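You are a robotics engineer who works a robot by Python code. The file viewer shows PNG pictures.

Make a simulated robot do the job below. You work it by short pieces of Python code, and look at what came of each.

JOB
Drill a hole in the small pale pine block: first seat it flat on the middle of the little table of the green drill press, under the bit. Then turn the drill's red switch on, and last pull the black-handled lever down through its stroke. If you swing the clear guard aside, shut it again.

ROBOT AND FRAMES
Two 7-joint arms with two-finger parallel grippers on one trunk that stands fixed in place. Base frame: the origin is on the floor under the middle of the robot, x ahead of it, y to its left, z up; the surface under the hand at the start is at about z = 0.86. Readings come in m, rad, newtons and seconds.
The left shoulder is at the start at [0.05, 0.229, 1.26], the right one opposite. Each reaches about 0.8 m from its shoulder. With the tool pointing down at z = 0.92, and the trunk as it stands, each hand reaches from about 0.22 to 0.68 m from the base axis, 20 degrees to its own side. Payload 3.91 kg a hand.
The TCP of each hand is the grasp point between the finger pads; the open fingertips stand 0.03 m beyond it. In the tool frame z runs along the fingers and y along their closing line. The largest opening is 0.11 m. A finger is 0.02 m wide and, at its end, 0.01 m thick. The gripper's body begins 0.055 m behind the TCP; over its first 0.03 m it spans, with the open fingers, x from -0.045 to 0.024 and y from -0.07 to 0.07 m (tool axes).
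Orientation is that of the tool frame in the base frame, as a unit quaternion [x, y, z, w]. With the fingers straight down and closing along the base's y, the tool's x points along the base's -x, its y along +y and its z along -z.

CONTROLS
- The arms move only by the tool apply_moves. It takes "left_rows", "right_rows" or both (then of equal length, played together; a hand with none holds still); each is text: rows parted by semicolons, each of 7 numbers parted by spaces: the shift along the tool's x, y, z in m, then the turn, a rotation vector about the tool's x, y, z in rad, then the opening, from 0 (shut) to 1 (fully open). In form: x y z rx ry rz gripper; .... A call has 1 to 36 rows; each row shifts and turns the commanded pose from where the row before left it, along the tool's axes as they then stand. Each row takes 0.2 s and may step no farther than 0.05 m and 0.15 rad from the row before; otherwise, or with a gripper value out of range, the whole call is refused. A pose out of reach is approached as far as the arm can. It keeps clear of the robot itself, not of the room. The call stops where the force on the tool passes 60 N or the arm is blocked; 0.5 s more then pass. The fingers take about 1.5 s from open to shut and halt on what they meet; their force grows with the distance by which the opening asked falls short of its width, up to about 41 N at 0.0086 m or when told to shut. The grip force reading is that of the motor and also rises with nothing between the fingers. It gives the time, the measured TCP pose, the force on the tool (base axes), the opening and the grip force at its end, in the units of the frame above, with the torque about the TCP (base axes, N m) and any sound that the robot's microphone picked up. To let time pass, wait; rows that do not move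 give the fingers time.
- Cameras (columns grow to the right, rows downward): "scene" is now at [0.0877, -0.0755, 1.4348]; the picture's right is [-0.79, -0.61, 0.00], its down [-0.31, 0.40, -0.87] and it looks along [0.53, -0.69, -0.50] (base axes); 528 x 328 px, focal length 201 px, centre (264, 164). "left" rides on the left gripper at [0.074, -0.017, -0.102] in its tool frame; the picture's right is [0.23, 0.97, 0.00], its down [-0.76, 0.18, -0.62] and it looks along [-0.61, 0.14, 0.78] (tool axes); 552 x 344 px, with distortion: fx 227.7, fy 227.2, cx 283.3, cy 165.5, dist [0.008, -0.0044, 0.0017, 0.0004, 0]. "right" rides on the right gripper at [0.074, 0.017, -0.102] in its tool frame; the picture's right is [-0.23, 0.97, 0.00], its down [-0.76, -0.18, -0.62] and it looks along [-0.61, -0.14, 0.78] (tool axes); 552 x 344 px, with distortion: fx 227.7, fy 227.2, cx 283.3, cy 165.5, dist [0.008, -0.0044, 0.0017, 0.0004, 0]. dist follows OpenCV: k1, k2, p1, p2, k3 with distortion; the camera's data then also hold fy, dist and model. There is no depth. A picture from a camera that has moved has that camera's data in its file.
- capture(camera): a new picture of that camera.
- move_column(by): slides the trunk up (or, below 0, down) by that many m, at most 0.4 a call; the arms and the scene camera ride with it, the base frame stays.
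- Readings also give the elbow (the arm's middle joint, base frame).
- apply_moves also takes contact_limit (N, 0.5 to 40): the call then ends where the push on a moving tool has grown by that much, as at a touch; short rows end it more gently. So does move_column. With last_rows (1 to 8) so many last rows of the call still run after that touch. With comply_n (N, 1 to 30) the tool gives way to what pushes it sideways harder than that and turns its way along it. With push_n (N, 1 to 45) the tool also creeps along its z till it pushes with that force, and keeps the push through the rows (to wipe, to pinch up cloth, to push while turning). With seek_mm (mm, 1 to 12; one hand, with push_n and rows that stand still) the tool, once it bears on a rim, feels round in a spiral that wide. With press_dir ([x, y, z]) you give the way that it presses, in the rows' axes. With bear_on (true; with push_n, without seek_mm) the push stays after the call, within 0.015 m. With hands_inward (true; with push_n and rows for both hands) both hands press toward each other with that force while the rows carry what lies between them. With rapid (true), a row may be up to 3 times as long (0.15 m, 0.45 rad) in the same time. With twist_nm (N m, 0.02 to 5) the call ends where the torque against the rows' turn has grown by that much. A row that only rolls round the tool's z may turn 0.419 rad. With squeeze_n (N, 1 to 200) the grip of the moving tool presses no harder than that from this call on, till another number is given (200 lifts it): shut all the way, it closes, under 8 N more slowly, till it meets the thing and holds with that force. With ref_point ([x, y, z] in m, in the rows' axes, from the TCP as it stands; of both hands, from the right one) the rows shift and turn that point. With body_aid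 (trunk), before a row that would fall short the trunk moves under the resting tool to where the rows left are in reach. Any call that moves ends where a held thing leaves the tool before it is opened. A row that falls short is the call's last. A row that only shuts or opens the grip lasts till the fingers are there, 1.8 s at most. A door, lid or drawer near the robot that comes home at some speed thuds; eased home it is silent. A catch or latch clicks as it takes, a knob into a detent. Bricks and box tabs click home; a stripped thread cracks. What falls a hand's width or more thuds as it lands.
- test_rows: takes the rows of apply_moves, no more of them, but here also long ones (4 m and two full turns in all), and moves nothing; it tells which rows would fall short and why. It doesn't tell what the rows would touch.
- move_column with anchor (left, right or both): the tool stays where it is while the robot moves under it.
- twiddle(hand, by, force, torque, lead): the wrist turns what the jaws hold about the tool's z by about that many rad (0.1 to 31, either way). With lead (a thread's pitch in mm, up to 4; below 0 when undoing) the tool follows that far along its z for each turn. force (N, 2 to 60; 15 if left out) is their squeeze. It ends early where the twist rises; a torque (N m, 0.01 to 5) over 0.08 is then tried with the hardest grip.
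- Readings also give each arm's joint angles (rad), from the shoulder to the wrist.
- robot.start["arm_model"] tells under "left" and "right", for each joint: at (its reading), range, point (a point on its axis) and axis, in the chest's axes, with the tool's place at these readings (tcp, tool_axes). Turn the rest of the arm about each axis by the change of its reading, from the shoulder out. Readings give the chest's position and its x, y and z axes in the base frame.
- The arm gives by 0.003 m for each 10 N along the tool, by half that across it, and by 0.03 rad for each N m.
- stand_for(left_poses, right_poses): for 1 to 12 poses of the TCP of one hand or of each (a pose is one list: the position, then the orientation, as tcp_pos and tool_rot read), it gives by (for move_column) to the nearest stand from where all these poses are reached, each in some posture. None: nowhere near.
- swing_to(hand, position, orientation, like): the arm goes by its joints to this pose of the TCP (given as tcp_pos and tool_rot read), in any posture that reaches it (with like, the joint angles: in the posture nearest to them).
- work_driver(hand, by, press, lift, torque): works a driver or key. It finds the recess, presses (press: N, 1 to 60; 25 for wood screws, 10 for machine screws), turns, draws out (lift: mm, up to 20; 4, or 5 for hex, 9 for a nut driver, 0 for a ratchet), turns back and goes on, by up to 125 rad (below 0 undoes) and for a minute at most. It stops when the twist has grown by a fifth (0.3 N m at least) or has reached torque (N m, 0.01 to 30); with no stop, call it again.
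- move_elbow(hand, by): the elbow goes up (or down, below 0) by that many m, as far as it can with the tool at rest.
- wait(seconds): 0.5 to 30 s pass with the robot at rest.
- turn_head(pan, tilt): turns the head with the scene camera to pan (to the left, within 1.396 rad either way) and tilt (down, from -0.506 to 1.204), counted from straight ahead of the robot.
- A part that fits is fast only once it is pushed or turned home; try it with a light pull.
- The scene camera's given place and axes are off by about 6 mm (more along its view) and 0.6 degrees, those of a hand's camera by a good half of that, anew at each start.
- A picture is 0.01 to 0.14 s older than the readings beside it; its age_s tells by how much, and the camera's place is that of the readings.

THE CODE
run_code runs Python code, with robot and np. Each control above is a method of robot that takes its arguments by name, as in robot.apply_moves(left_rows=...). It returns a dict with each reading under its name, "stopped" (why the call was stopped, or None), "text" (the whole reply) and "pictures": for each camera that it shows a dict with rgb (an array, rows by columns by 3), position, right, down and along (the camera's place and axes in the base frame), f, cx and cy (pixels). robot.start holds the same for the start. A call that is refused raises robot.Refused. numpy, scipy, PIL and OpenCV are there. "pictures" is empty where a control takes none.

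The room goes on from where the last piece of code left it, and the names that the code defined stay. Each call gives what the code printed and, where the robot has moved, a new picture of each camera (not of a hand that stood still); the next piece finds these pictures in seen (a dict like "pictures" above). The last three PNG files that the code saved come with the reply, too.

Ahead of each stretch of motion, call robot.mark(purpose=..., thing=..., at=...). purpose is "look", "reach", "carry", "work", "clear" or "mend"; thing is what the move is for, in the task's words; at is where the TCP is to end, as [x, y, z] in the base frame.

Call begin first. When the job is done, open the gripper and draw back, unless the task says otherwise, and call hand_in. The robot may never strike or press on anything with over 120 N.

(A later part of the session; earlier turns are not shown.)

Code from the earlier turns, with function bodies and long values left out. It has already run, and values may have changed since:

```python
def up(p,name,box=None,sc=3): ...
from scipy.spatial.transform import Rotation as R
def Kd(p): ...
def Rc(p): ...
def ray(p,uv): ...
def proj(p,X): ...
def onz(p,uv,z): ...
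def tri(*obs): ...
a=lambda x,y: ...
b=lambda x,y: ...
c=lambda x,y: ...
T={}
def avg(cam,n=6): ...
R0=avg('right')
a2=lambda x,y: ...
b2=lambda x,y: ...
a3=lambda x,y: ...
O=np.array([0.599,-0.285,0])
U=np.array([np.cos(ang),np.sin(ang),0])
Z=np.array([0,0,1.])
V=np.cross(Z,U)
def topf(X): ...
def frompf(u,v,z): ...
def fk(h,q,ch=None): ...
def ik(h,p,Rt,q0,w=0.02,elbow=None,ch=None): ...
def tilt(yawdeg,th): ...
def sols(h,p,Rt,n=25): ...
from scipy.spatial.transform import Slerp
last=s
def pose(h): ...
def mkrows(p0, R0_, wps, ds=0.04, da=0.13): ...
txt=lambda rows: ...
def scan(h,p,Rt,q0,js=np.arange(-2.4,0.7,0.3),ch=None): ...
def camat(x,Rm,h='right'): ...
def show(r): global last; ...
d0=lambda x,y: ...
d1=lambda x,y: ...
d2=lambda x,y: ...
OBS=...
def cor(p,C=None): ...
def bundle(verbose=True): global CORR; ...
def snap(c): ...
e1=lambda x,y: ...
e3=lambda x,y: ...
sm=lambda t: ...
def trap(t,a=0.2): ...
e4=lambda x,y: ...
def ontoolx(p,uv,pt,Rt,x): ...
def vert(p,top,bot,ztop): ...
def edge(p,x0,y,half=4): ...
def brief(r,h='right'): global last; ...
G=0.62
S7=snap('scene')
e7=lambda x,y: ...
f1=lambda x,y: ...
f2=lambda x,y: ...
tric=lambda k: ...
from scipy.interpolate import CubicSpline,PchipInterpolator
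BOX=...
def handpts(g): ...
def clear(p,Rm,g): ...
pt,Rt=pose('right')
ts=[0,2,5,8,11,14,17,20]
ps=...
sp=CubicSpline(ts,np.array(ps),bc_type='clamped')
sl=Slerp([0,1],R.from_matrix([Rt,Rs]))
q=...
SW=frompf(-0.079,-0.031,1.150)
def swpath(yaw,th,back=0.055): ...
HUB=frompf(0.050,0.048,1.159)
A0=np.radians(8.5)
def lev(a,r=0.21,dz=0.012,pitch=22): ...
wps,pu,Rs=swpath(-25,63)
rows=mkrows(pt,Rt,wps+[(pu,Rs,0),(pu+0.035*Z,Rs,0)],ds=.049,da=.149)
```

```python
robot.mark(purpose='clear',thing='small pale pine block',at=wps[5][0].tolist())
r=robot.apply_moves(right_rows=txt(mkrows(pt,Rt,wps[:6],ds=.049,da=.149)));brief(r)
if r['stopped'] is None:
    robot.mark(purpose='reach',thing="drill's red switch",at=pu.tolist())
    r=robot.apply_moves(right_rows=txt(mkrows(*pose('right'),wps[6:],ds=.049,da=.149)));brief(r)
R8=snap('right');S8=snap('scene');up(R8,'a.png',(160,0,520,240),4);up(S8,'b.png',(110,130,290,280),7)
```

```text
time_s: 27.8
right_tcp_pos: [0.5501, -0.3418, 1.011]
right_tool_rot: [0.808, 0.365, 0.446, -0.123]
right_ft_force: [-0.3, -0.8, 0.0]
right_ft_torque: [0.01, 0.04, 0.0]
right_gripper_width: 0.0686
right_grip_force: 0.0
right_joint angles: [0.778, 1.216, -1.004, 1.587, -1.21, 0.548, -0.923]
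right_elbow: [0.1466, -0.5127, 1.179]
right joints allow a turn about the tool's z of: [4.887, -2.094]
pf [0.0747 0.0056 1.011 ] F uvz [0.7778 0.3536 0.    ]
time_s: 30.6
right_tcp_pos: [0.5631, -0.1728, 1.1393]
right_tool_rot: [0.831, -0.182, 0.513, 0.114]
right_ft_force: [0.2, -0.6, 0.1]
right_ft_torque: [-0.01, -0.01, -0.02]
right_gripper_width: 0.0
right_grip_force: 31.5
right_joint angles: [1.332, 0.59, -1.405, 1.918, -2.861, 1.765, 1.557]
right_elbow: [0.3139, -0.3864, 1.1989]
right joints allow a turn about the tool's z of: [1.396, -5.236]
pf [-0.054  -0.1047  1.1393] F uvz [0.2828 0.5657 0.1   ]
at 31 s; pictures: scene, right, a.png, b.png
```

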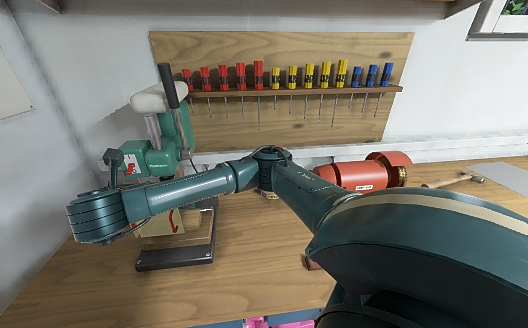

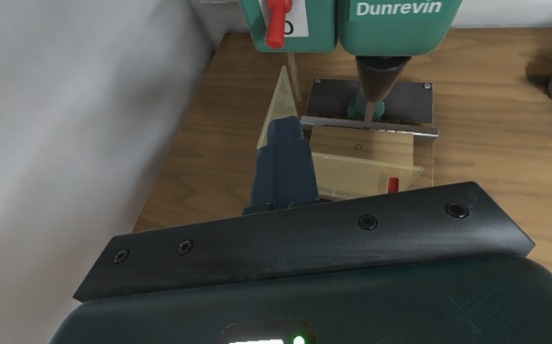

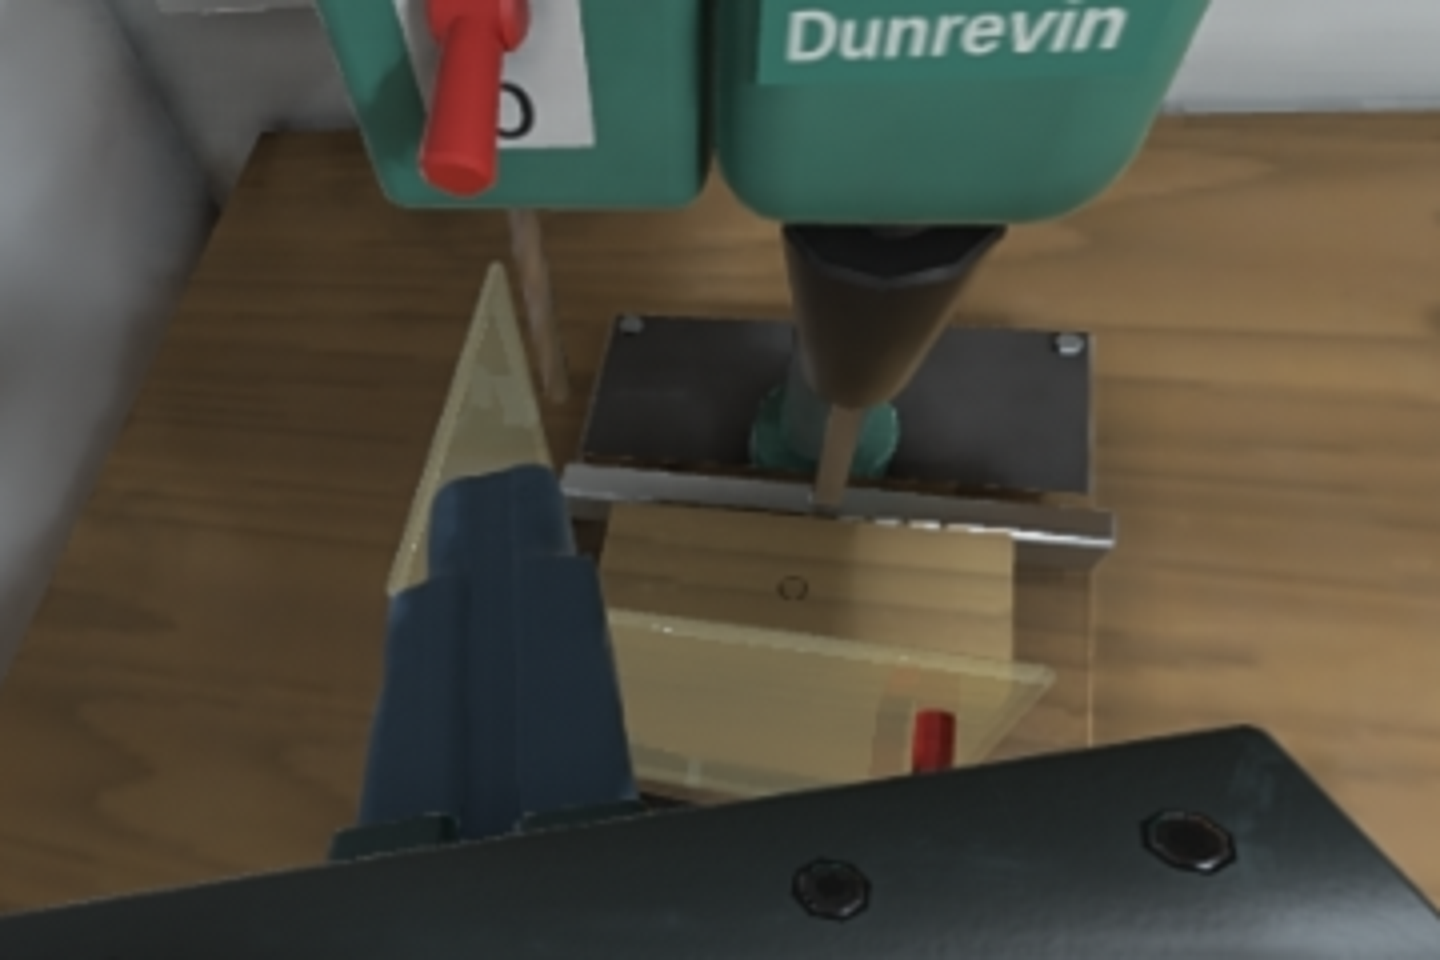

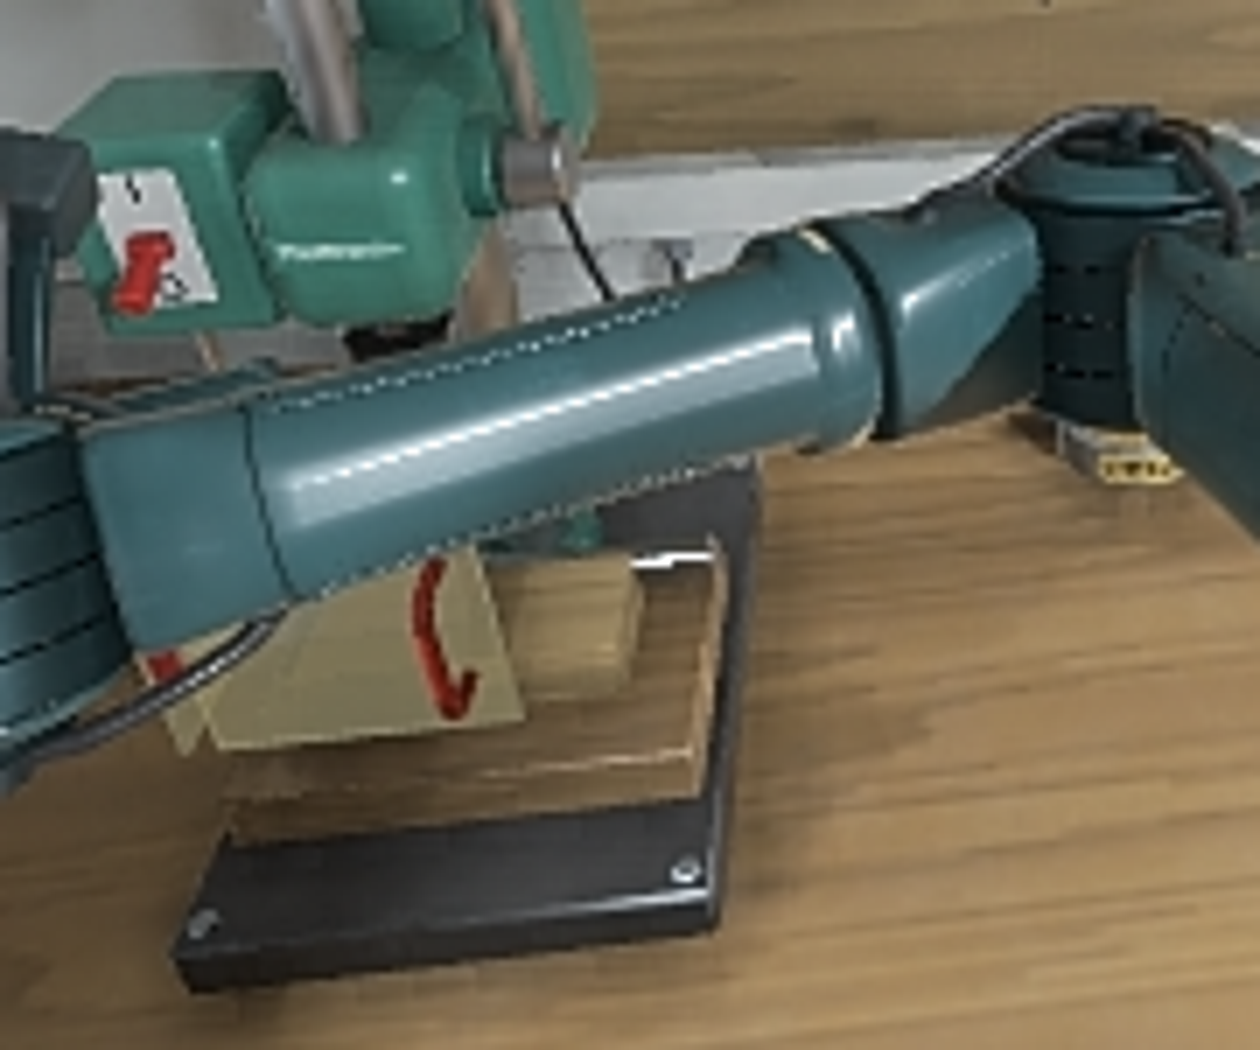

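```python
e8=lambda x,y:(R8,np.array([160+x/4,y/4]))
OBS['switchtip'].append(e8(458,172));OBS['plBR'].append(e8(595,147));OBS['guardTR'].append(e8(1054,672));OBS['screwBR'].append(e8(1068,343))
OBS['fenceRF'].append(e8(1114,543));OBS['bitTip'].append(e8(825,508));OBS['mark2']=[e7(727,531),e8(792,588)];OBS['guardsideTF'].append(e8(392,592))
OBS['screwBL']=[e7(1374,184),e8(631,323)]
bundle(False)
for k in('screwBL','screwBR','tableFL','tableFR','tableBR','fenceRF','guardTR','bitTip','mark2','switchtip','switchbase','plBR','plTR','hub','leverTop','leverGripBot'):print(k,topf(T[k]),[round(float(np.linalg.norm(proj(cor(p),T[k])[0]-uv)),1) for p,uv in OBS[k]])
pt,Rt=pose('right');print((proj(cor(R8),pt+Rt@[0.01,0,0.03])[0]-[160,0])*4)
```

```text
[[-0.006   0.0024  0.0074 -0.0018 -0.0022  0.0032]
 [-0.0024 -0.0008  0.0018 -0.0046  0.0016  0.001 ]
 [ 0.0004  0.0003 -0.0034 -0.002  -0.005  -0.0018]]
screwBL [-0.1077  0.1802  0.8912] [0.1, 0.3]
screwBR [0.0892 0.1805 0.8893] [0.6, 0.5, 0.4, 0.8, 0.6, 0.3]
tableFL [-0.11   -0.0573  0.9169] [0.6, 0.8, 0.6]
tableFR [ 0.0897 -0.0587  0.9164] [0.5, 0.7, 1.1, 0.1]
tableBR [0.089  0.0817 0.9155] [0.6, 0.8, 0.2]
fenceRF [0.0902 0.0478 0.9357] [0.9, 0.3, 1.7, 0.3, 0.5]
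guardTR [ 0.0295 -0.0716  1.0784] [0.4, 0.4, 0.0]
bitTip [-0.0124  0.0118  0.9981] [1.1, 1.3, 1.7, 2.6]
mark2 [-0.0145  0.0099  0.9475] [0.1, 0.2]
switchtip [-0.0777 -0.0349  1.1537] [0.2, 0.2, 0.1]
switchbase [-0.0774 -0.013   1.1653] [0.0, 0.0]
plBR [-0.0632 -0.0078  1.1366] [0.1, 0.2, 0.1]
plTR [-0.0631 -0.0075  1.1925] [0.1, 0.1]
hub [0.0567 0.048  1.159 ] [0.4, 0.3]
leverTop [0.0517 0.0125 1.3972] [0.1, 0.0]
leverGripBot [0.0495 0.0257 1.2984] [0.6, 0.3]
[499.1658 464.6473]
at 31 s; pictures: none, as the robot has not moved
```

```python
pu=frompf(-0.078,-0.032,1.140)-Rs@np.array([0.01,0,0.0195])
rows=mkrows(pt,Rt,[(pt+(pu-pt)*0.8,Rs,0,0.016),(pu,Rs,0,0.007)])
t=robot.test_rows(right_rows=txt(rows+mkrows(pu,Rs,[(pu+0.029*Z,Rs,0,0.005)])))['text'];print(t)
assert t.startswith('every')
r=robot.apply_moves(right_rows=txt(rows));brief(r);print(topf(pu))
if r['stopped'] is None and np.linalg.norm(r['right_ft_force'])<3:
    robot.mark(purpose='work',thing="drill's red switch",at=(pu+0.029*Z).tolist())
    r=robot.apply_moves(right_rows=txt(mkrows(*pose('right'),[(pu+0.004*Z,Rs,0,0.005),(pu+0.029*Z,Rs,0,0.004)])),contact_limit=14);brief(r)
R9=snap('right');S9=snap('scene');up(R9,'a.png',(160,0,520,240),4);up(S9,'b.png',(90,110,270,260),7)
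```

```text
every row is in reach
time_s: 32.1
right_tcp_pos: [0.6111, -0.2003, 1.1402]
right_tool_rot: [0.833, -0.185, 0.509, 0.112]
right_ft_force: [-0.2, 0.1, 0.2]
right_ft_torque: [0.0, -0.02, -0.03]
right_gripper_width: 0.0
right_grip_force: 31.9
right_joint angles: [1.492, 0.621, -1.58, 1.758, -2.74, 1.55, 1.609]
right_elbow: [0.3146, -0.3934, 1.2413]
right joints allow a turn about the tool's z of: [1.396, -5.236]
pf [-0.0684 -0.0513  1.1402] F uvz [ 0.0707 -0.2121  0.2   ]
[-0.0705 -0.0526  1.1399]
time_s: 34.2
right_tcp_pos: [0.6108, -0.1978, 1.1692]
right_tool_rot: [0.834, -0.184, 0.509, 0.111]
right_ft_force: [0.8, -0.7, -0.4]
right_ft_torque: [-0.01, 0.01, -0.01]
right_gripper_width: 0.0
right_grip_force: 31.0
right_joint angles: [1.536, 0.614, -1.543, 1.756, -2.695, 1.578, 1.562]
right_elbow: [0.3132, -0.3927, 1.2503]
right joints allow a turn about the tool's z of: [1.571, -5.061]
heard: click
pf [-0.07   -0.0533  1.1692] F uvz [-0.0707  1.0607 -0.4   ]
at 34 s; pictures: scene, right, a.png, b.png
```

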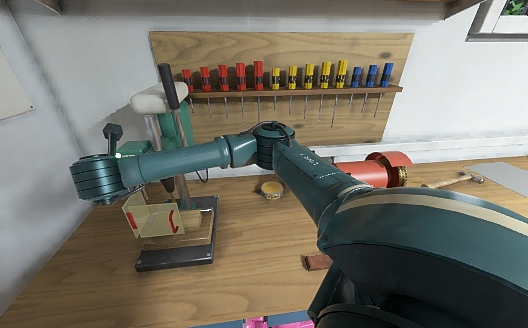

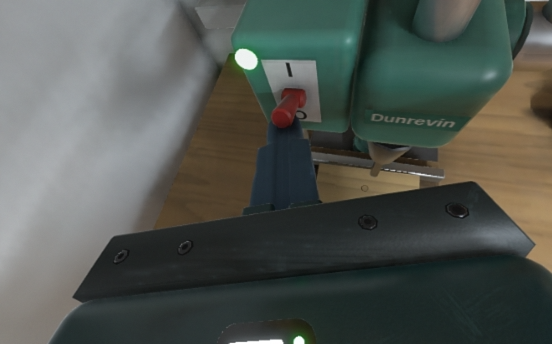

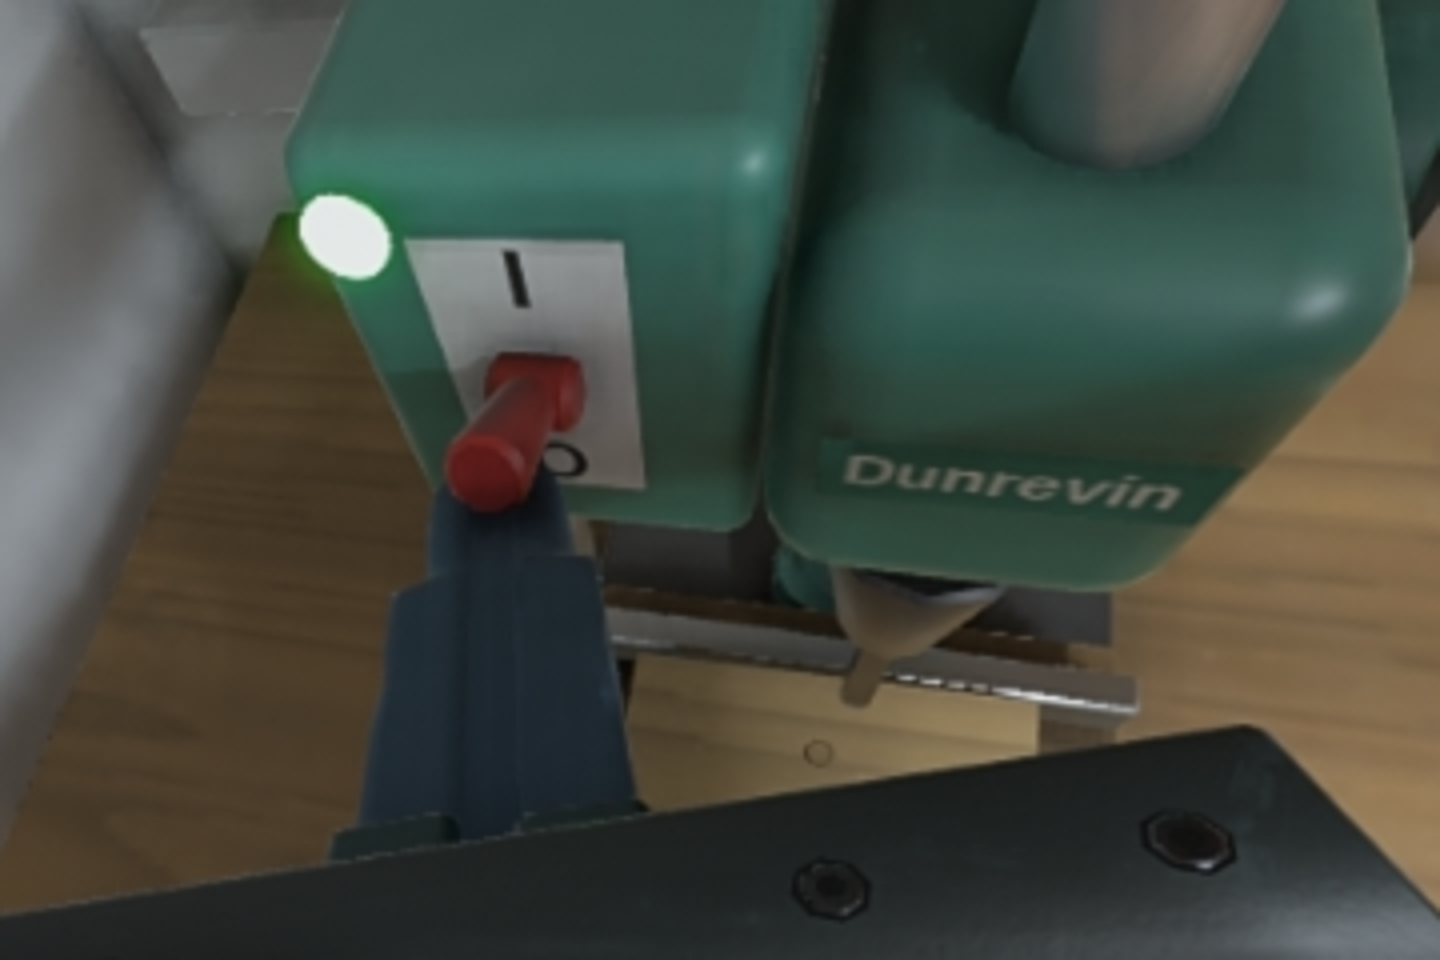

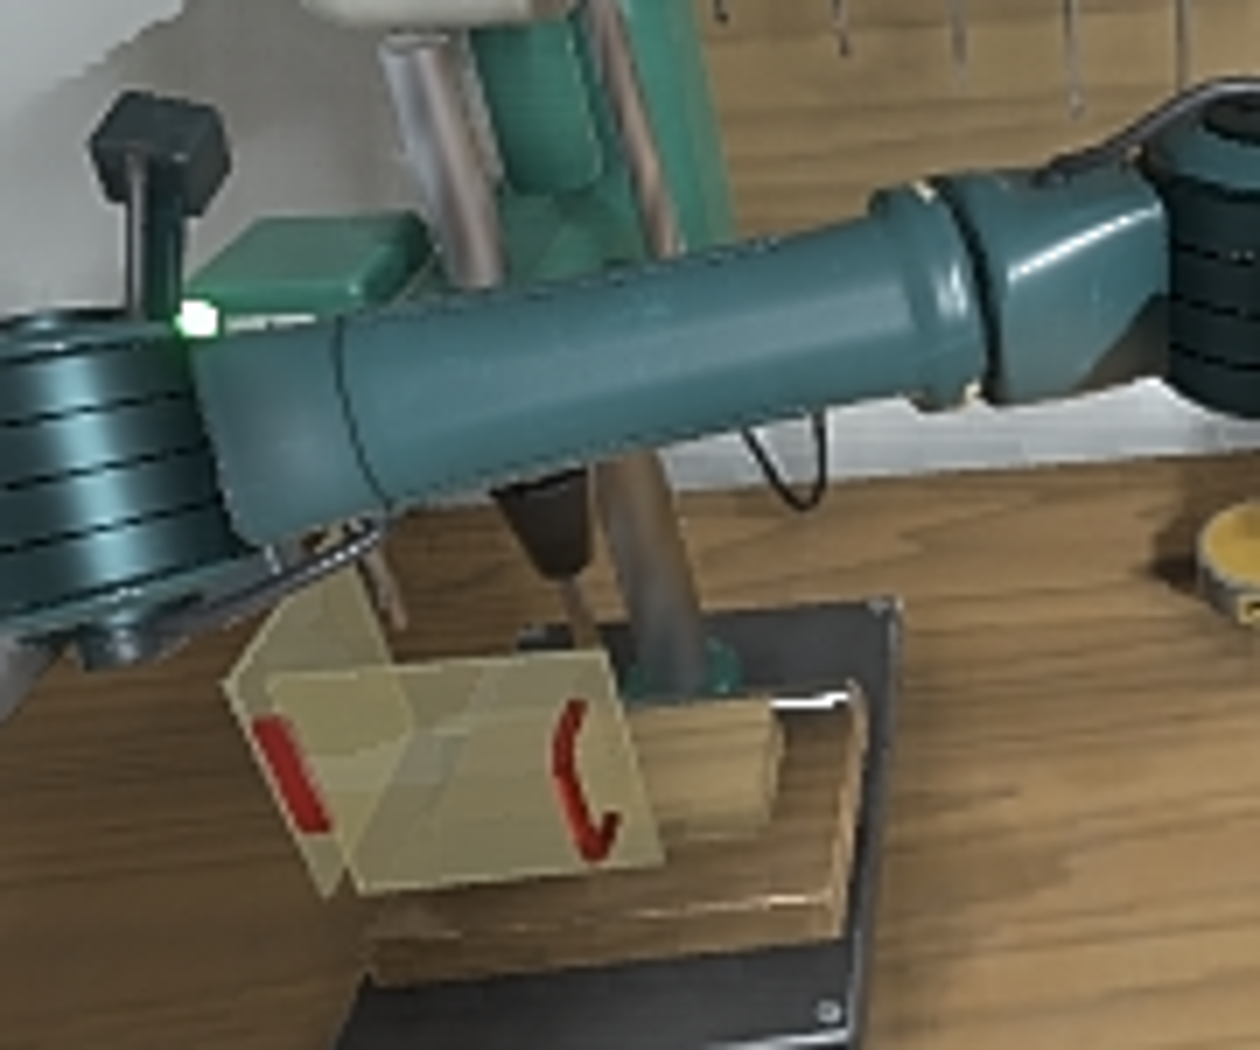

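```python
def lev(a,r=0.21,dz=0.012,pitch=0,psi=0):
    rad=Z*np.cos(a)-V*np.sin(a);tan=np.cross(U,rad);ps=np.radians(psi);z=-U*np.cos(ps)-tan*np.sin(ps)
    Rm=np.stack([rad,np.cross(z,rad),z],1)@R.from_rotvec([0,np.radians(pitch),0]).as_matrix()
    return HUB+r*rad-dz*Rm[:,2],Rm
pt,Rt=pose('right');qn=np.array(last['right_joint angles'])
def levpath(pitch,psi,back=0.065):
    pl,Rl=lev(A0,pitch=pitch,psi=psi);pp=topf(pl-back*Rl[:,2])
    ts=[0,3,7,11,14];ps=[topf(pt),topf(pt-0.04*V-0.002*Z+0.012*U),(0.03,-0.125,1.245),(0.115,-0.07,1.335),pp]
    sp=CubicSpline(ts,np.array(ps),bc_type='clamped');sl=Slerp([0,1],R.from_matrix([Rt,Rl]))
    return [(frompf(*sp(i)),sl(trap((i-2)/12,0.1)).as_matrix(),0 if i<4 else min(0.6,0.6*(i-3)/7)) for i in range(1,15)],pl,Rl
for pitch in(-35,-20,0,15):
  for psi in(0,20,-15):
    wps,pl,Rl=levpath(pitch,psi)
    arc=[(*lev(np.radians(a_),pitch=pitch,psi=psi),0) for a_ in np.arange(16,121,8)]
    rows=mkrows(pt,Rt,wps+[(pl,Rl,0.6)]+arc,ds=.1,da=.3)
    q=qn.copy();out=[]
    for i,w in enumerate(wps+[(pl,Rl,0)]+arc):
        q,e=ik('right',w[0],w[1],q)
        if i in(14,19,23,26):out.append(str(np.round(q,1))+'%.2f'%e)
    print(pitch,psi,len(rows),robot.test_rows(right_rows=txt(rows))['text'][:150]);print('   ',*out)
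```

```text
-35 0 29 right hand would fall short: row 23, 24, 25, 26, 27, 28, 29 (row 23: joint 4 at its end (1 is at the shoulder); short by 0.026 m and 0.122 rad; anothe
    [ 1.8  1.1 -1.2  1.4 -1.3  1.3 -0.5]0.00 [ 1.7  1.3 -1.3  2.3 -2.   1.  -0.1]0.00 [ 0.1  0.4 -0.   2.5 -2.9  1.1 -1.2]0.17 [-0.3  0.2 -0.   2.3 -2.9  0.3 -1.8]0.00
-35 20 29 right hand would fall short: row 22, 23, 24, 25, 26, 27, 28, 29 (row 22: joint 4, 5 at its end (1 is at the shoulder); short by 0.029 m and 0.14 rad; 
    [ 1.8  1.1 -1.2  1.6 -1.6  1.2  0. ]0.00 [ 1.6  1.3 -1.3  2.4 -2.6  1.1  0.5]0.00 [-0.1 -0.2  0.1  2.5 -2.8  0.7 -1.6]0.00 [-0.3  0.3 -0.1  2.2 -2.8 -0.2 -1.7]0.00
-35 -15 29 right hand would fall short: row 24, 25, 26, 27, 28, 29 (row 24: joint 4 at its end (1 is at the shoulder); short by 0.028 m and 0.122 rad; another po
    [ 1.8  1.  -1.2  1.1 -1.1  1.5 -0.8]0.00 [ 1.8  1.3 -1.2  2.1 -1.7  1.1 -0.5]0.00 [ 1.4  1.3 -1.4  2.5 -2.7  1.  -0.2]0.12 [-0.2 -0.2  0.1  2.4 -2.8  0.8 -2.3]0.00
-20 0 29 every row is in reach
    [ 1.8  1.2 -1.2  1.5 -1.   1.  -0.7]0.00 [ 1.7  1.5 -1.3  2.2 -1.9  0.5 -0.3]0.00 [ 0.   1.1 -0.1  2.5 -2.9  0.6 -0.5]0.00 [-0.3  0.7 -0.1  2.3 -2.9  0.2 -1.4]0.00
-20 20 29 every row is in reach
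    [ 1.8  1.3 -1.3  1.7 -1.6  0.8  0. ]0.00 [ 1.3  1.4 -1.1  2.4 -2.9  0.7  0.6]0.00 [-0.1  0.6 -0.   2.4 -2.9  0.3 -0.9]0.00 [-0.2  0.6 -0.1  2.1 -2.9 -0.3 -1.4]0.00
-20 -15 29 every row is in reach
    [ 1.8  1.1 -1.2  1.2 -0.8  1.3 -1. ]0.00 [ 1.7  1.4 -1.3  2.1 -1.4  0.8 -0.9]0.00 [ 1.4  1.5 -1.4  2.5 -2.6  0.6 -0.4]0.00 [-0.1  0.8 -0.1  2.4 -2.9  0.6 -1.3]0.00
0 0 29 right hand would fall short: row 29 (row 29: joint 7 at its end (1 is at the shoulder); short by 0.02 m and 0.105 rad; another posture of the arm reac
    [ 1.7  1.3 -1.4  1.5 -0.4  0.6 -1.2]0.00 [ 1.6  1.5 -1.4  2.1 -0.5  0.2 -1.8]0.00 [-0.   1.4 -0.1  2.3 -0.2  0.1 -3. ]0.00 [-0.2  1.  -0.1  2.1 -1.   0.3 -3. ]0.00
0 20 29 every row is in reach
    [ 1.7  1.4 -1.4  1.8 -1.6  0.2 -0.1]0.00 [ 0.2  1.2 -0.1  2.3 -2.9  0.2  0.2]0.00 [-0.1  1.  -0.1  2.2 -2.9 -0.2 -0.7]0.00 [-0.   1.  -0.4  1.9 -2.9 -0.6 -1.2]0.00
0 -15 29 every row is in reach
    [ 1.7  1.2 -1.4  1.2 -0.3  1.  -1.3]0.00 [ 1.7  1.4 -1.4  1.9 -0.6  0.6 -1.6]0.00 [ 1.5  1.5 -1.6  2.3 -1.2  0.2 -1.8]0.00 [ 0.6  1.5 -0.9  2.3 -2.7  0.1 -1. ]0.00
15 0 29 right hand would fall short: row 7, 8, 9, 13 (row 7: joint 5 at its end (1 is at the shoulder); short by 0.033 m and 0.122 rad; another posture of the
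    [ 1.8  1.3 -1.7  1.5 -2.8 -0.6  1.3]0.00 [ 1.6  1.5 -1.6  2.  -2.8 -0.5  0.4]0.00 [ 1.4  1.5 -1.6  2.1 -2.8 -0.5 -0.4]0.00 [ 1.2  1.4 -1.7  2.  -2.8 -0.5 -0.9]0.00
15 20 29 right hand would fall short: row 8, 9, 10, 11, 12, 13, 14, 15, 16, 17, 18, 19, 20, 21, 22, 23, 24, 25, 26, 27, 28, 29 (row 8: joint 3, 5 at its end (1
    [ 1.   1.3 -0.7  1.8 -2.7 -0.   0.9]0.00 [ 0.2  1.1 -0.1  2.1 -2.9 -0.2  0.2]0.00 [ 0.1  1.2 -0.4  2.  -2.9 -0.6 -0.6]0.00 [ 0.4  1.2 -0.9  1.8 -2.9 -0.8 -1.1]0.00
15 -15 29 every row is in reach
    [ 1.9  1.2 -1.8  1.2  0.3  1.  -1.8]0.00 [ 1.9  1.4 -1.8  1.8 -0.   0.7 -2.3]0.00 [ 1.8  1.5 -1.9  2.1 -0.3  0.5 -2.7]0.00 [ 0.9  1.4 -1.2  2.1 -0.6  0.3 -3. ]0.00
at 34 s; pictures: scene
```

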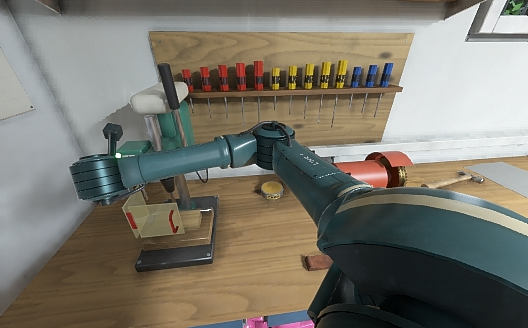

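```python
BOX['cover']=[(-.055,-.035,1.285),(.033,.22,1.347)];BOX['toggle']=[(-.085,-.039,1.16),(-.07,-.008,1.187)]
KW=dict(r=0.217,pitch=-3,psi=-14)
pl,Rl=lev(A0,**KW);pp=topf(pl-0.115*Rl[:,2]-0.025*Z-0.03*V)
ts=[0,3,7,11,15];ps=[topf(pt),topf(pt-0.04*V-0.003*Z+0.012*U),(0.03,-0.125,1.225),(0.13,-0.065,1.31),pp]
sp=CubicSpline(ts,np.array(ps),bc_type='clamped');sl=Slerp([0,1],R.from_matrix([Rt,Rl]))
wps=[(frompf(*sp(i)),sl(trap((i-2)/13,0.1)).as_matrix(),0 if i<4 else min(0.55,0.55*(i-3)/7)) for i in range(1,16)]
for w in wps: print(topf(w[0]),clear(*w),{k:tuple(int(v) for v in proj(camat(w[0],w[1]),T[k])[0]) for k in('hub','leverGripBot','leverTop')})
print(clear(pl,Rl,.55))
arc=[(*lev(np.radians(a_),**KW),0) for a_ in np.arange(16,121,8)]
rows=mkrows(pt,Rt,wps+[(pl,Rl,0.55)]+arc,ds=.049,da=.149);print(len(rows),robot.test_rows(right_rows=txt(rows))['text'])
```

```text
[-0.0695 -0.0599  1.1675] [('toggle', 0.0), ('sw', 0.012), ('head', 0.026)] {'hub': (529, 31), 'leverGripBot': (-10028742, 10891844), 'leverTop': (67, 526)}
[-0.0663 -0.0753  1.1652] [('toggle', 0.004), ('sw', 0.028), ('head', 0.031)] {'hub': (522, 10), 'leverGripBot': (-935537, 1149432), 'leverTop': (62, 573)}
[-0.058  -0.0933  1.1662] [('toggle', 0.023), ('head', 0.042), ('sw', 0.046)] {'hub': (515, 0), 'leverGripBot': (-76082, 103356), 'leverTop': (61, 620)}
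[-0.0428 -0.1086  1.1738] [('toggle', 0.043), ('head', 0.052), ('sw', 0.059)] {'hub': (512, 12), 'leverGripBot': (-5830, 8501), 'leverTop': (82, 603)}
[-0.0218 -0.1194  1.1872] [('head', 0.061), ('toggle', 0.062), ('sw', 0.071)] {'hub': (498, 35), 'leverGripBot': (250, 217), 'leverTop': (513, -340)}
[ 0.0031 -0.1251  1.2048] [('head', 0.065), ('toggle', 0.083), ('sw', 0.083)] {'hub': (479, 62), 'leverGripBot': (587, -231), 'leverTop': (29535, -68097)}
[ 0.03  -0.125  1.225] [('head', 0.067), ('cover', 0.078), ('lever', 0.085)] {'hub': (458, 89), 'leverGripBot': (537, -155), 'leverTop': (-10504132, 25260078)}
[ 0.0572 -0.1186  1.2463] [('cover', 0.057), ('head', 0.07), ('lever', 0.075)] {'hub': (438, 114), 'leverGripBot': (478, -70), 'leverTop': (-799, 2867)}
[ 0.0837 -0.1061  1.2679] [('cover', 0.047), ('lever', 0.061), ('head', 0.085)] {'hub': (418, 137), 'leverGripBot': (433, -7), 'leverTop': (464, -298)}
[ 0.1083 -0.0881  1.2894] [('lever', 0.049), ('cover', 0.056), ('head', 0.107)] {'hub': (398, 157), 'leverGripBot': (399, 38), 'leverTop': (415, -201)}
[ 0.13  -0.065  1.31 ] [('lever', 0.047), ('cover', 0.071), ('head', 0.131)] {'hub': (379, 175), 'leverGripBot': (371, 72), 'leverTop': (368, -102)}
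[ 0.148  -0.0381  1.329 ] [('lever', 0.056), ('cover', 0.085), ('head', 0.155)] {'hub': (361, 188), 'leverGripBot': (348, 96), 'leverTop': (335, -38)}
[ 0.1615 -0.0121  1.3449] [('lever', 0.064), ('cover', 0.095), ('head', 0.174)] {'hub': (346, 199), 'leverGripBot': (331, 113), 'leverTop': (316, -1)}
[0.1701 0.0075 1.3557] [('lever', 0.069), ('cover', 0.101), ('head', 0.188)] {'hub': (337, 206), 'leverGripBot': (324, 123), 'leverTop': (311, 19)}
[0.1731 0.0153 1.3597] [('lever', 0.071), ('cover', 0.102), ('head', 0.192)] {'hub': (334, 208), 'leverGripBot': (322, 126), 'leverTop': (309, 25)}
[('lever', 0.0), ('cover', 0.013), ('head', 0.162)]
32 every row is in reach
at 34 s; pictures: scene
```

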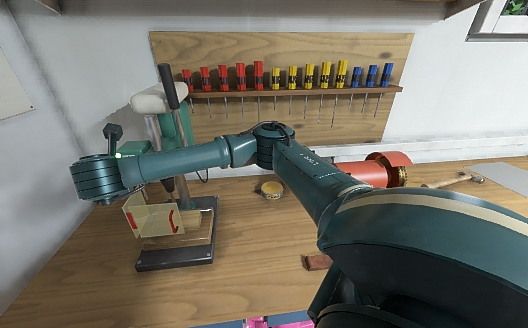

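```python
w1=[(w[0],w[1],0 if i<3 else 0.3*(i-2)/7) for i,w in enumerate(wps[:10])]
robot.mark(purpose='reach',thing='black-handled lever',at=pl.tolist())
r=robot.apply_moves(right_rows=txt(mkrows(pt,Rt,w1,ds=.049,da=.149)));brief(r)
R10=snap('right');S10=snap('scene');up(R10,'a.png',(160,0,520,240),4)
```

```text
time_s: 37.0
right_tcp_pos: [0.4601, -0.3004, 1.2917]
right_tool_rot: [0.749, 0.195, 0.617, -0.146]
right_ft_force: [0.0, 0.0, 0.6]
right_ft_torque: [0.02, -0.02, -0.01]
right_gripper_width: 0.0327
right_grip_force: 0.0
right_joint angles: [1.677, 1.653, -1.408, 2.244, -1.702, 0.429, 0.271]
right_elbow: [0.0407, -0.5417, 1.262]
right joints allow a turn about the tool's z of: [2.618, -3.142]
pf [ 0.1091 -0.0873  1.2917] F uvz [0.  0.  0.6]
at 37 s; pictures: scene, right, a.png
```

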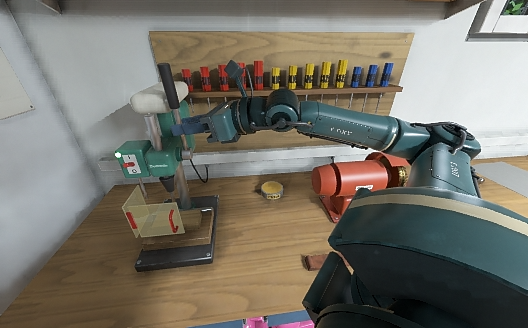

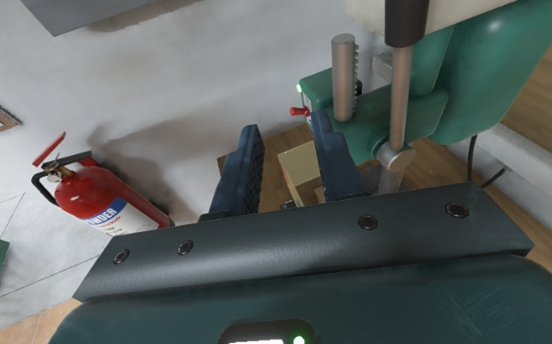

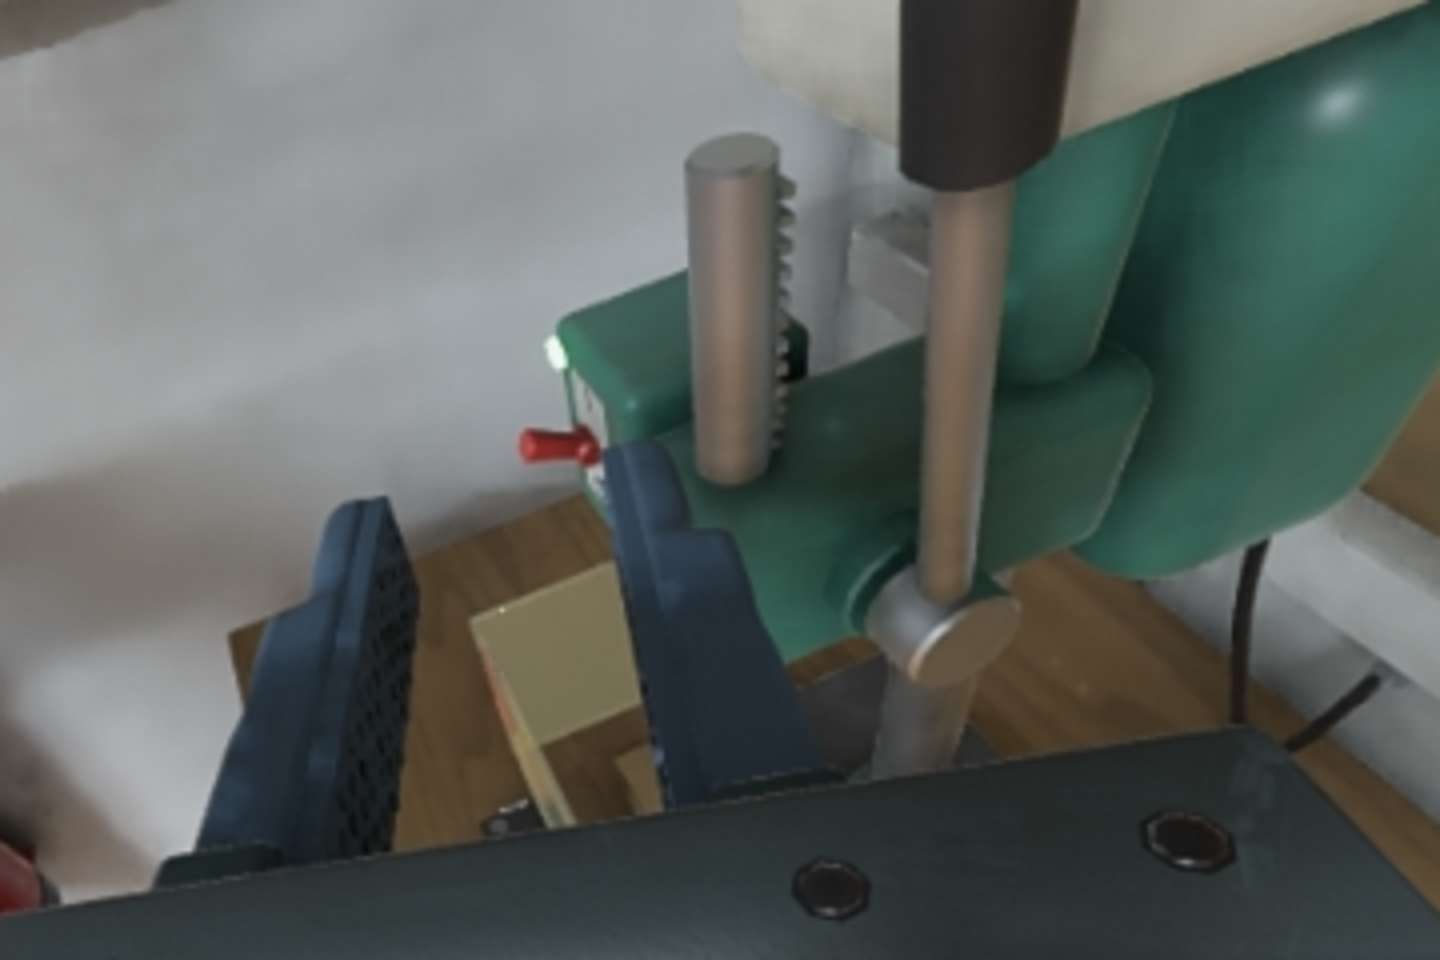

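```python
e10=lambda x,y:(R10,np.array([160+x/4,y/4]));f3=lambda x,y:(S7,np.array([140+x/10,55+y/10]))
OBS['hub']=[f3(508,992),b(678,905),e10(965,641)]
OBS['leverGripBot']=[f3(350,528),c(255,775),e10(978,152)]
OBS['leverTop']=[f3(237,92),c(55,960)]
OBS['rodfoot']=[f3(461,945),e10(946,585)]
OBS['quillTop']=[f3(82,610),e10(734,153)]
OBS['guardsideTF'].append(e10(472,620))
bundle(False)
for k in('hub','rodfoot','leverGripBot','leverTop','quillTop','guardsideTF','mark2'):print(k,topf(T[k]),[round(float(np.linalg.norm(proj(cor(p),T[k])[0]-uv)),1) for p,uv in OBS[k]])
def onu(p,uv,u):
    o,v=ray(cor(p),uv);return o+v*(u-(o-O)@U)/(v@U)
for u in(0.046,0.049,0.052):
    print(u,[topf(onu(*o,u)) for o in(e10(946,585),e10(978,152),f3(461,945),f3(350,528),f3(237,92))])
```

```text
[[-0.0056  0.0023  0.0072 -0.0018 -0.0026  0.0032]
 [-0.0023 -0.0007  0.0018 -0.0042  0.0018  0.0009]
 [ 0.0004  0.0007 -0.0049 -0.0021 -0.0043 -0.0017]]
hub [0.0595 0.0477 1.1582] [0.3, 1.5, 0.4]
rodfoot [0.05   0.0447 1.1748] [0.1, 0.1]
leverGripBot [0.0494 0.0274 1.2986] [0.5, 0.3, 0.1]
leverTop [0.052  0.0127 1.3981] [0.0, 0.0]
quillTop [-0.0115  0.0121  1.285 ] [0.1, 0.1]
guardsideTF [-0.1026 -0.0727  1.0766] [0.6, 0.3, 1.4, 0.2, 0.5]
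mark2 [-0.0144  0.01    0.9475] [0.1, 0.2]
0.046 [array([0.046 , 0.0487, 1.1691]), array([0.046 , 0.0305, 1.2966]), array([0.046 , 0.0595, 1.1677]), array([0.046 , 0.0431, 1.2951]), array([0.046 , 0.0322, 1.3969])]
0.049 [array([0.049 , 0.0457, 1.1735]), array([0.049 , 0.0278, 1.2984]), array([0.049 , 0.0491, 1.1726]), array([0.049 , 0.033 , 1.2976]), array([0.049 , 0.0223, 1.3975])]
0.052 [array([0.052 , 0.0426, 1.1779]), array([0.052 , 0.0251, 1.3002]), array([0.052 , 0.0387, 1.1774]), array([0.052 , 0.0229, 1.3001]), array([0.052 , 0.0124, 1.3981])]
at 37 s; pictures: none, as the robot has not moved
```

```python
HUB=frompf(0.050,0.047,1.158);A0=np.radians(8.0)
pl,Rl=lev(A0,**KW);pt,Rt=pose('right')
ts=[0,3,6,10];ps=[topf(pt),(0.125,-0.04,1.335),topf(pl-0.055*Rl[:,2]-0.007*V-0.002*Z),topf(pl)]
sp=CubicSpline(ts,np.array(ps),bc_type='clamped');sl=Slerp([0,1],R.from_matrix([Rt,Rl]))
wps=[(frompf(*sp(i)),sl(trap(i/7,0.15)).as_matrix(),min(0.55,0.3+0.06*i)) for i in range(1,11)]
hc=HUB+0.217*(Z*np.cos(A0)-V*np.sin(A0))
for w in wps: print(topf(w[0]),clear(*w),w[1].T@(hc-w[0]))
arc=[(*lev(np.radians(a_),**KW),0) for a_ in np.arange(16,121,8)]
t=robot.test_rows(right_rows=txt(mkrows(pt,Rt,wps+arc,ds=.049,da=.149)))['text'];print(t)
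ok=all((lambda d:d[2]>0.05 or abs(d[1])<0.011)(w[1].T@(hc-w[0])) for w in wps);print(ok)
if ok and t.startswith('every'):
    r=robot.apply_moves(right_rows=txt(mkrows(pt,Rt,wps,ds=.049,da=.149)));brief(r);print(topf(pl))
    R11=snap('right');S11=snap('scene');up(R11,'a.png',(140,0,500,240),3);up(S11,'b.png',(110,20,290,170),6)
```

```text
[ 0.1122 -0.0807  1.2985] [('lever', 0.051), ('cover', 0.057), ('head', 0.114)] [0.0865 0.0812 0.0695]
[ 0.1188 -0.0636  1.315 ] [('lever', 0.04), ('cover', 0.059), ('head', 0.128)] [0.0673 0.071  0.0706]
[ 0.125 -0.04   1.335] [('lever', 0.033), ('cover', 0.063), ('head', 0.147)] [0.0456 0.0538 0.0729]
[ 0.1273 -0.014   1.3533] [('lever', 0.032), ('cover', 0.064), ('head', 0.162)] [0.0263 0.034  0.0739]
[0.1242 0.0094 1.3676] [('lever', 0.026), ('cover', 0.059), ('head', 0.173)] [0.0115 0.0162 0.0721]
[0.1149 0.0253 1.3766] [('lever', 0.014), ('cover', 0.05), ('head', 0.178)] [0.0018 0.0043 0.0654]
[0.0994 0.0303 1.3795] [('lever', 0.0), ('cover', 0.038), ('head', 0.176)] [-0.0019 -0.0019  0.0516]
[0.0819 0.0277 1.3782] [('lever', 0.0), ('cover', 0.026), ('head', 0.17)] [-0.0019 -0.0035  0.0339]
[0.0676 0.0224 1.3754] [('lever', 0.0), ('cover', 0.018), ('head', 0.164)] [-0.0008 -0.0015  0.0185]
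[0.0616 0.0196 1.3739] [('lever', 0.0), ('cover', 0.013), ('head', 0.162)] [-0.    -0.     0.012]
every row is in reach
True
time_s: 39.6
right_tcp_pos: [0.5682, -0.3405, 1.3716]
right_tool_rot: [0.617, 0.403, 0.61, -0.291]
right_ft_force: [0.4, 0.9, -0.1]
right_ft_torque: [0.0, 0.0, -0.02]
right_gripper_width: 0.059
right_grip_force: 0.0
right_joint angles: [1.745, 1.168, -1.395, 1.255, -0.377, 1.016, -1.237]
right_elbow: [0.186, -0.5058, 1.2875]
right joints allow a turn about the tool's z of: [4.538, -1.92]
pf [0.061  0.0175 1.3716] F uvz [-0.9192 -0.3536 -0.1   ]
[0.0616 0.0196 1.3739]
at 40 s; pictures: scene, right, a.png, b.png
```

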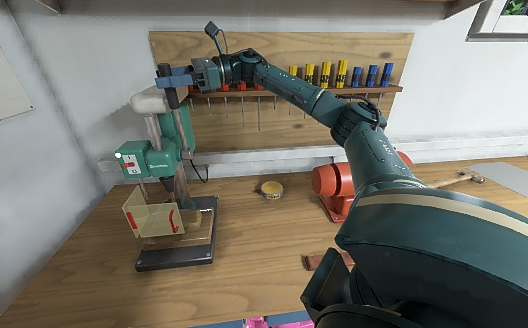

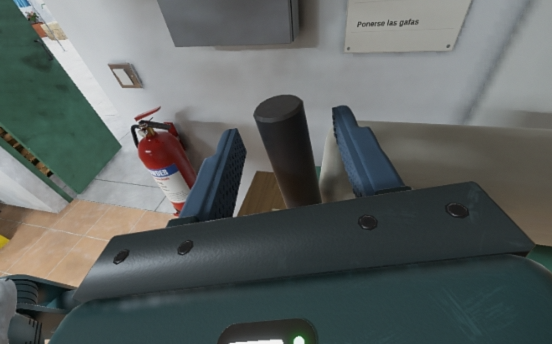

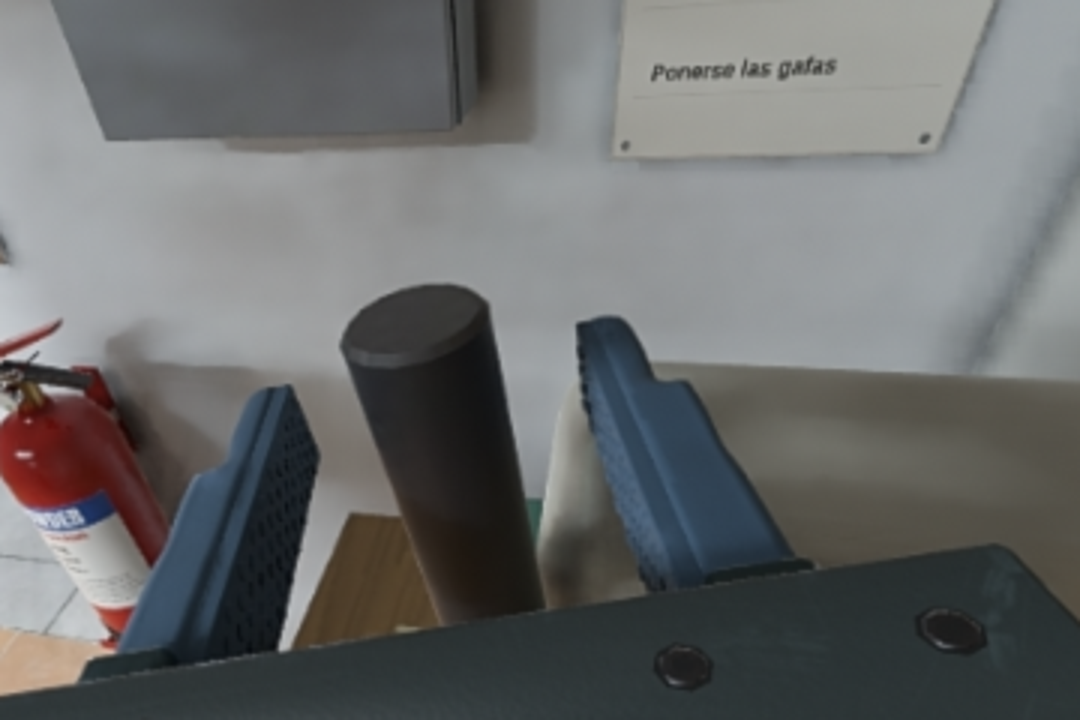

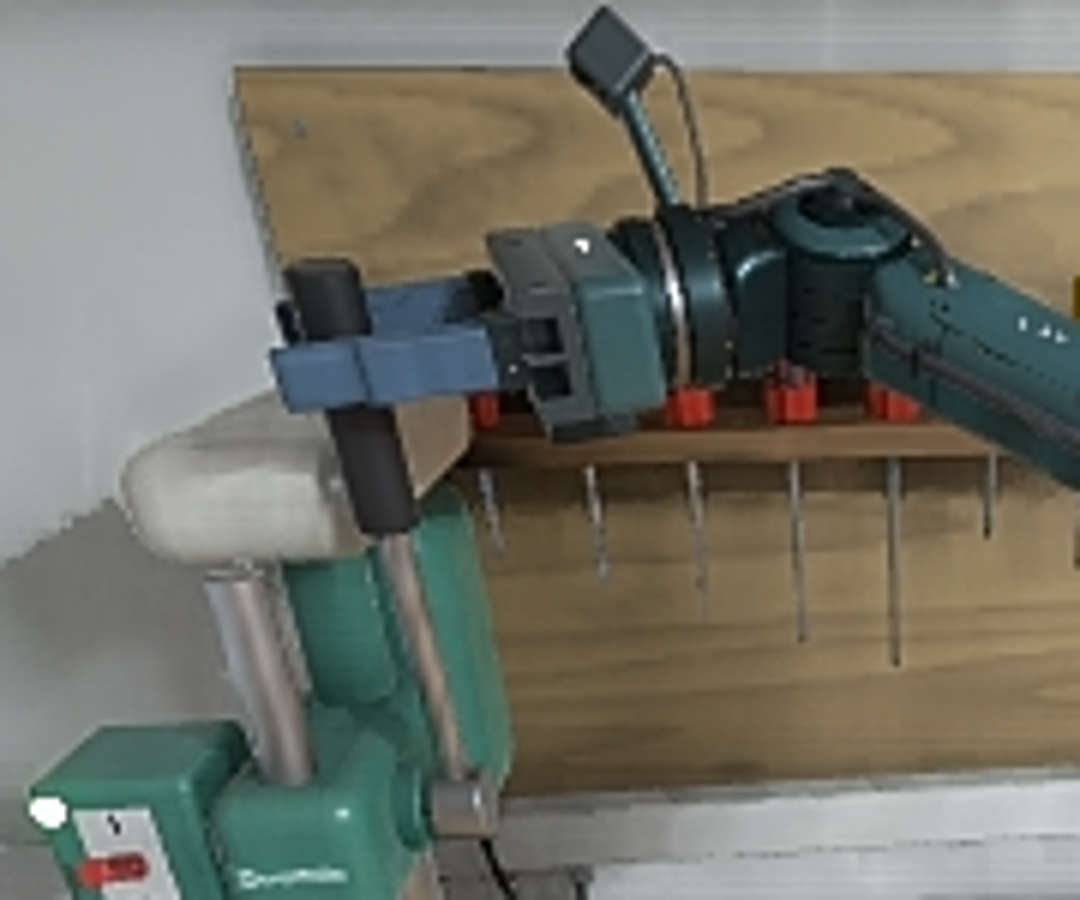

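```python
pt,Rt=pose('right')
X,e=tri((cor(R11),np.array([140+415/3,318/3])),(cor(S7),f3(237,92)[1]));dl=Rt.T@(X-pt);print(topf(X),e,dl)
assert abs(dl[1])<0.005
pL0=pt+Rt[:,1]*(dl[1]-0.0005);RL0=Rt
def arcpose(deg):
    Q=R.from_rotvec(U*np.radians(deg)).as_matrix();return HUB+Q@(pL0-HUB),Q@RL0
def levstate(r):
    p,Rm=pose('right');d=p-HUB;d0_=pL0-HUB
    an=np.arctan2(-d@V,d[2]);rad=Z*np.cos(an)-V*np.sin(an);F=np.array(r['right_ft_force'])
    deg=np.degrees(an-np.arctan2(-d0_@V,d0_[2]))
    print('pulled %.1f deg, r %.4f, F tan %.1f rad %.1f u %.1f'%(deg,d@rad,F@np.cross(U,rad),F@rad,F@U));return deg
robot.mark(purpose='work',thing='black-handled lever',at=arcpose(80)[0].tolist())
rows=mkrows(pt,Rt,[(pL0,RL0,0.35)])+[np.zeros(7)]+mkrows(pL0,RL0,[(*arcpose(d),0) for d in(1.5,4,7,10,13,16,19,22,25)])
r=robot.apply_moves(right_rows=txt(rows));brief(r);levstate(r)
S12=snap('scene');up(S12,'b.png',(90,50,290,280),5)
```

```text
[0.0517 0.013  1.3983] [array([0. , 0.4]), array([-0.1, -0.1])] [0.0275 0.0016 0.0078]
time_s: 42.5
right_tcp_pos: [0.5082, -0.278, 1.3387]
right_tool_rot: [0.552, 0.533, 0.63, -0.12]
right_ft_force: [-0.5, -1.9, 4.9]
right_ft_torque: [-0.17, -0.24, -0.25]
right_gripper_width: 0.0258
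right_grip_force: 41.0
right_joint angles: [1.716, 1.36, -1.382, 1.758, -0.613, 0.73, -1.403]
right_elbow: [0.1326, -0.5275, 1.2748]
right joints allow a turn about the tool's z of: [4.712, -1.745]
pf [ 0.0593 -0.0692  1.3387] F uvz [1.6971 0.9899 4.9   ]
pulled 25.1 deg, r 0.2148, F tan -3.5 rad 3.6 u 1.7
at 43 s; pictures: scene, right, b.png
```

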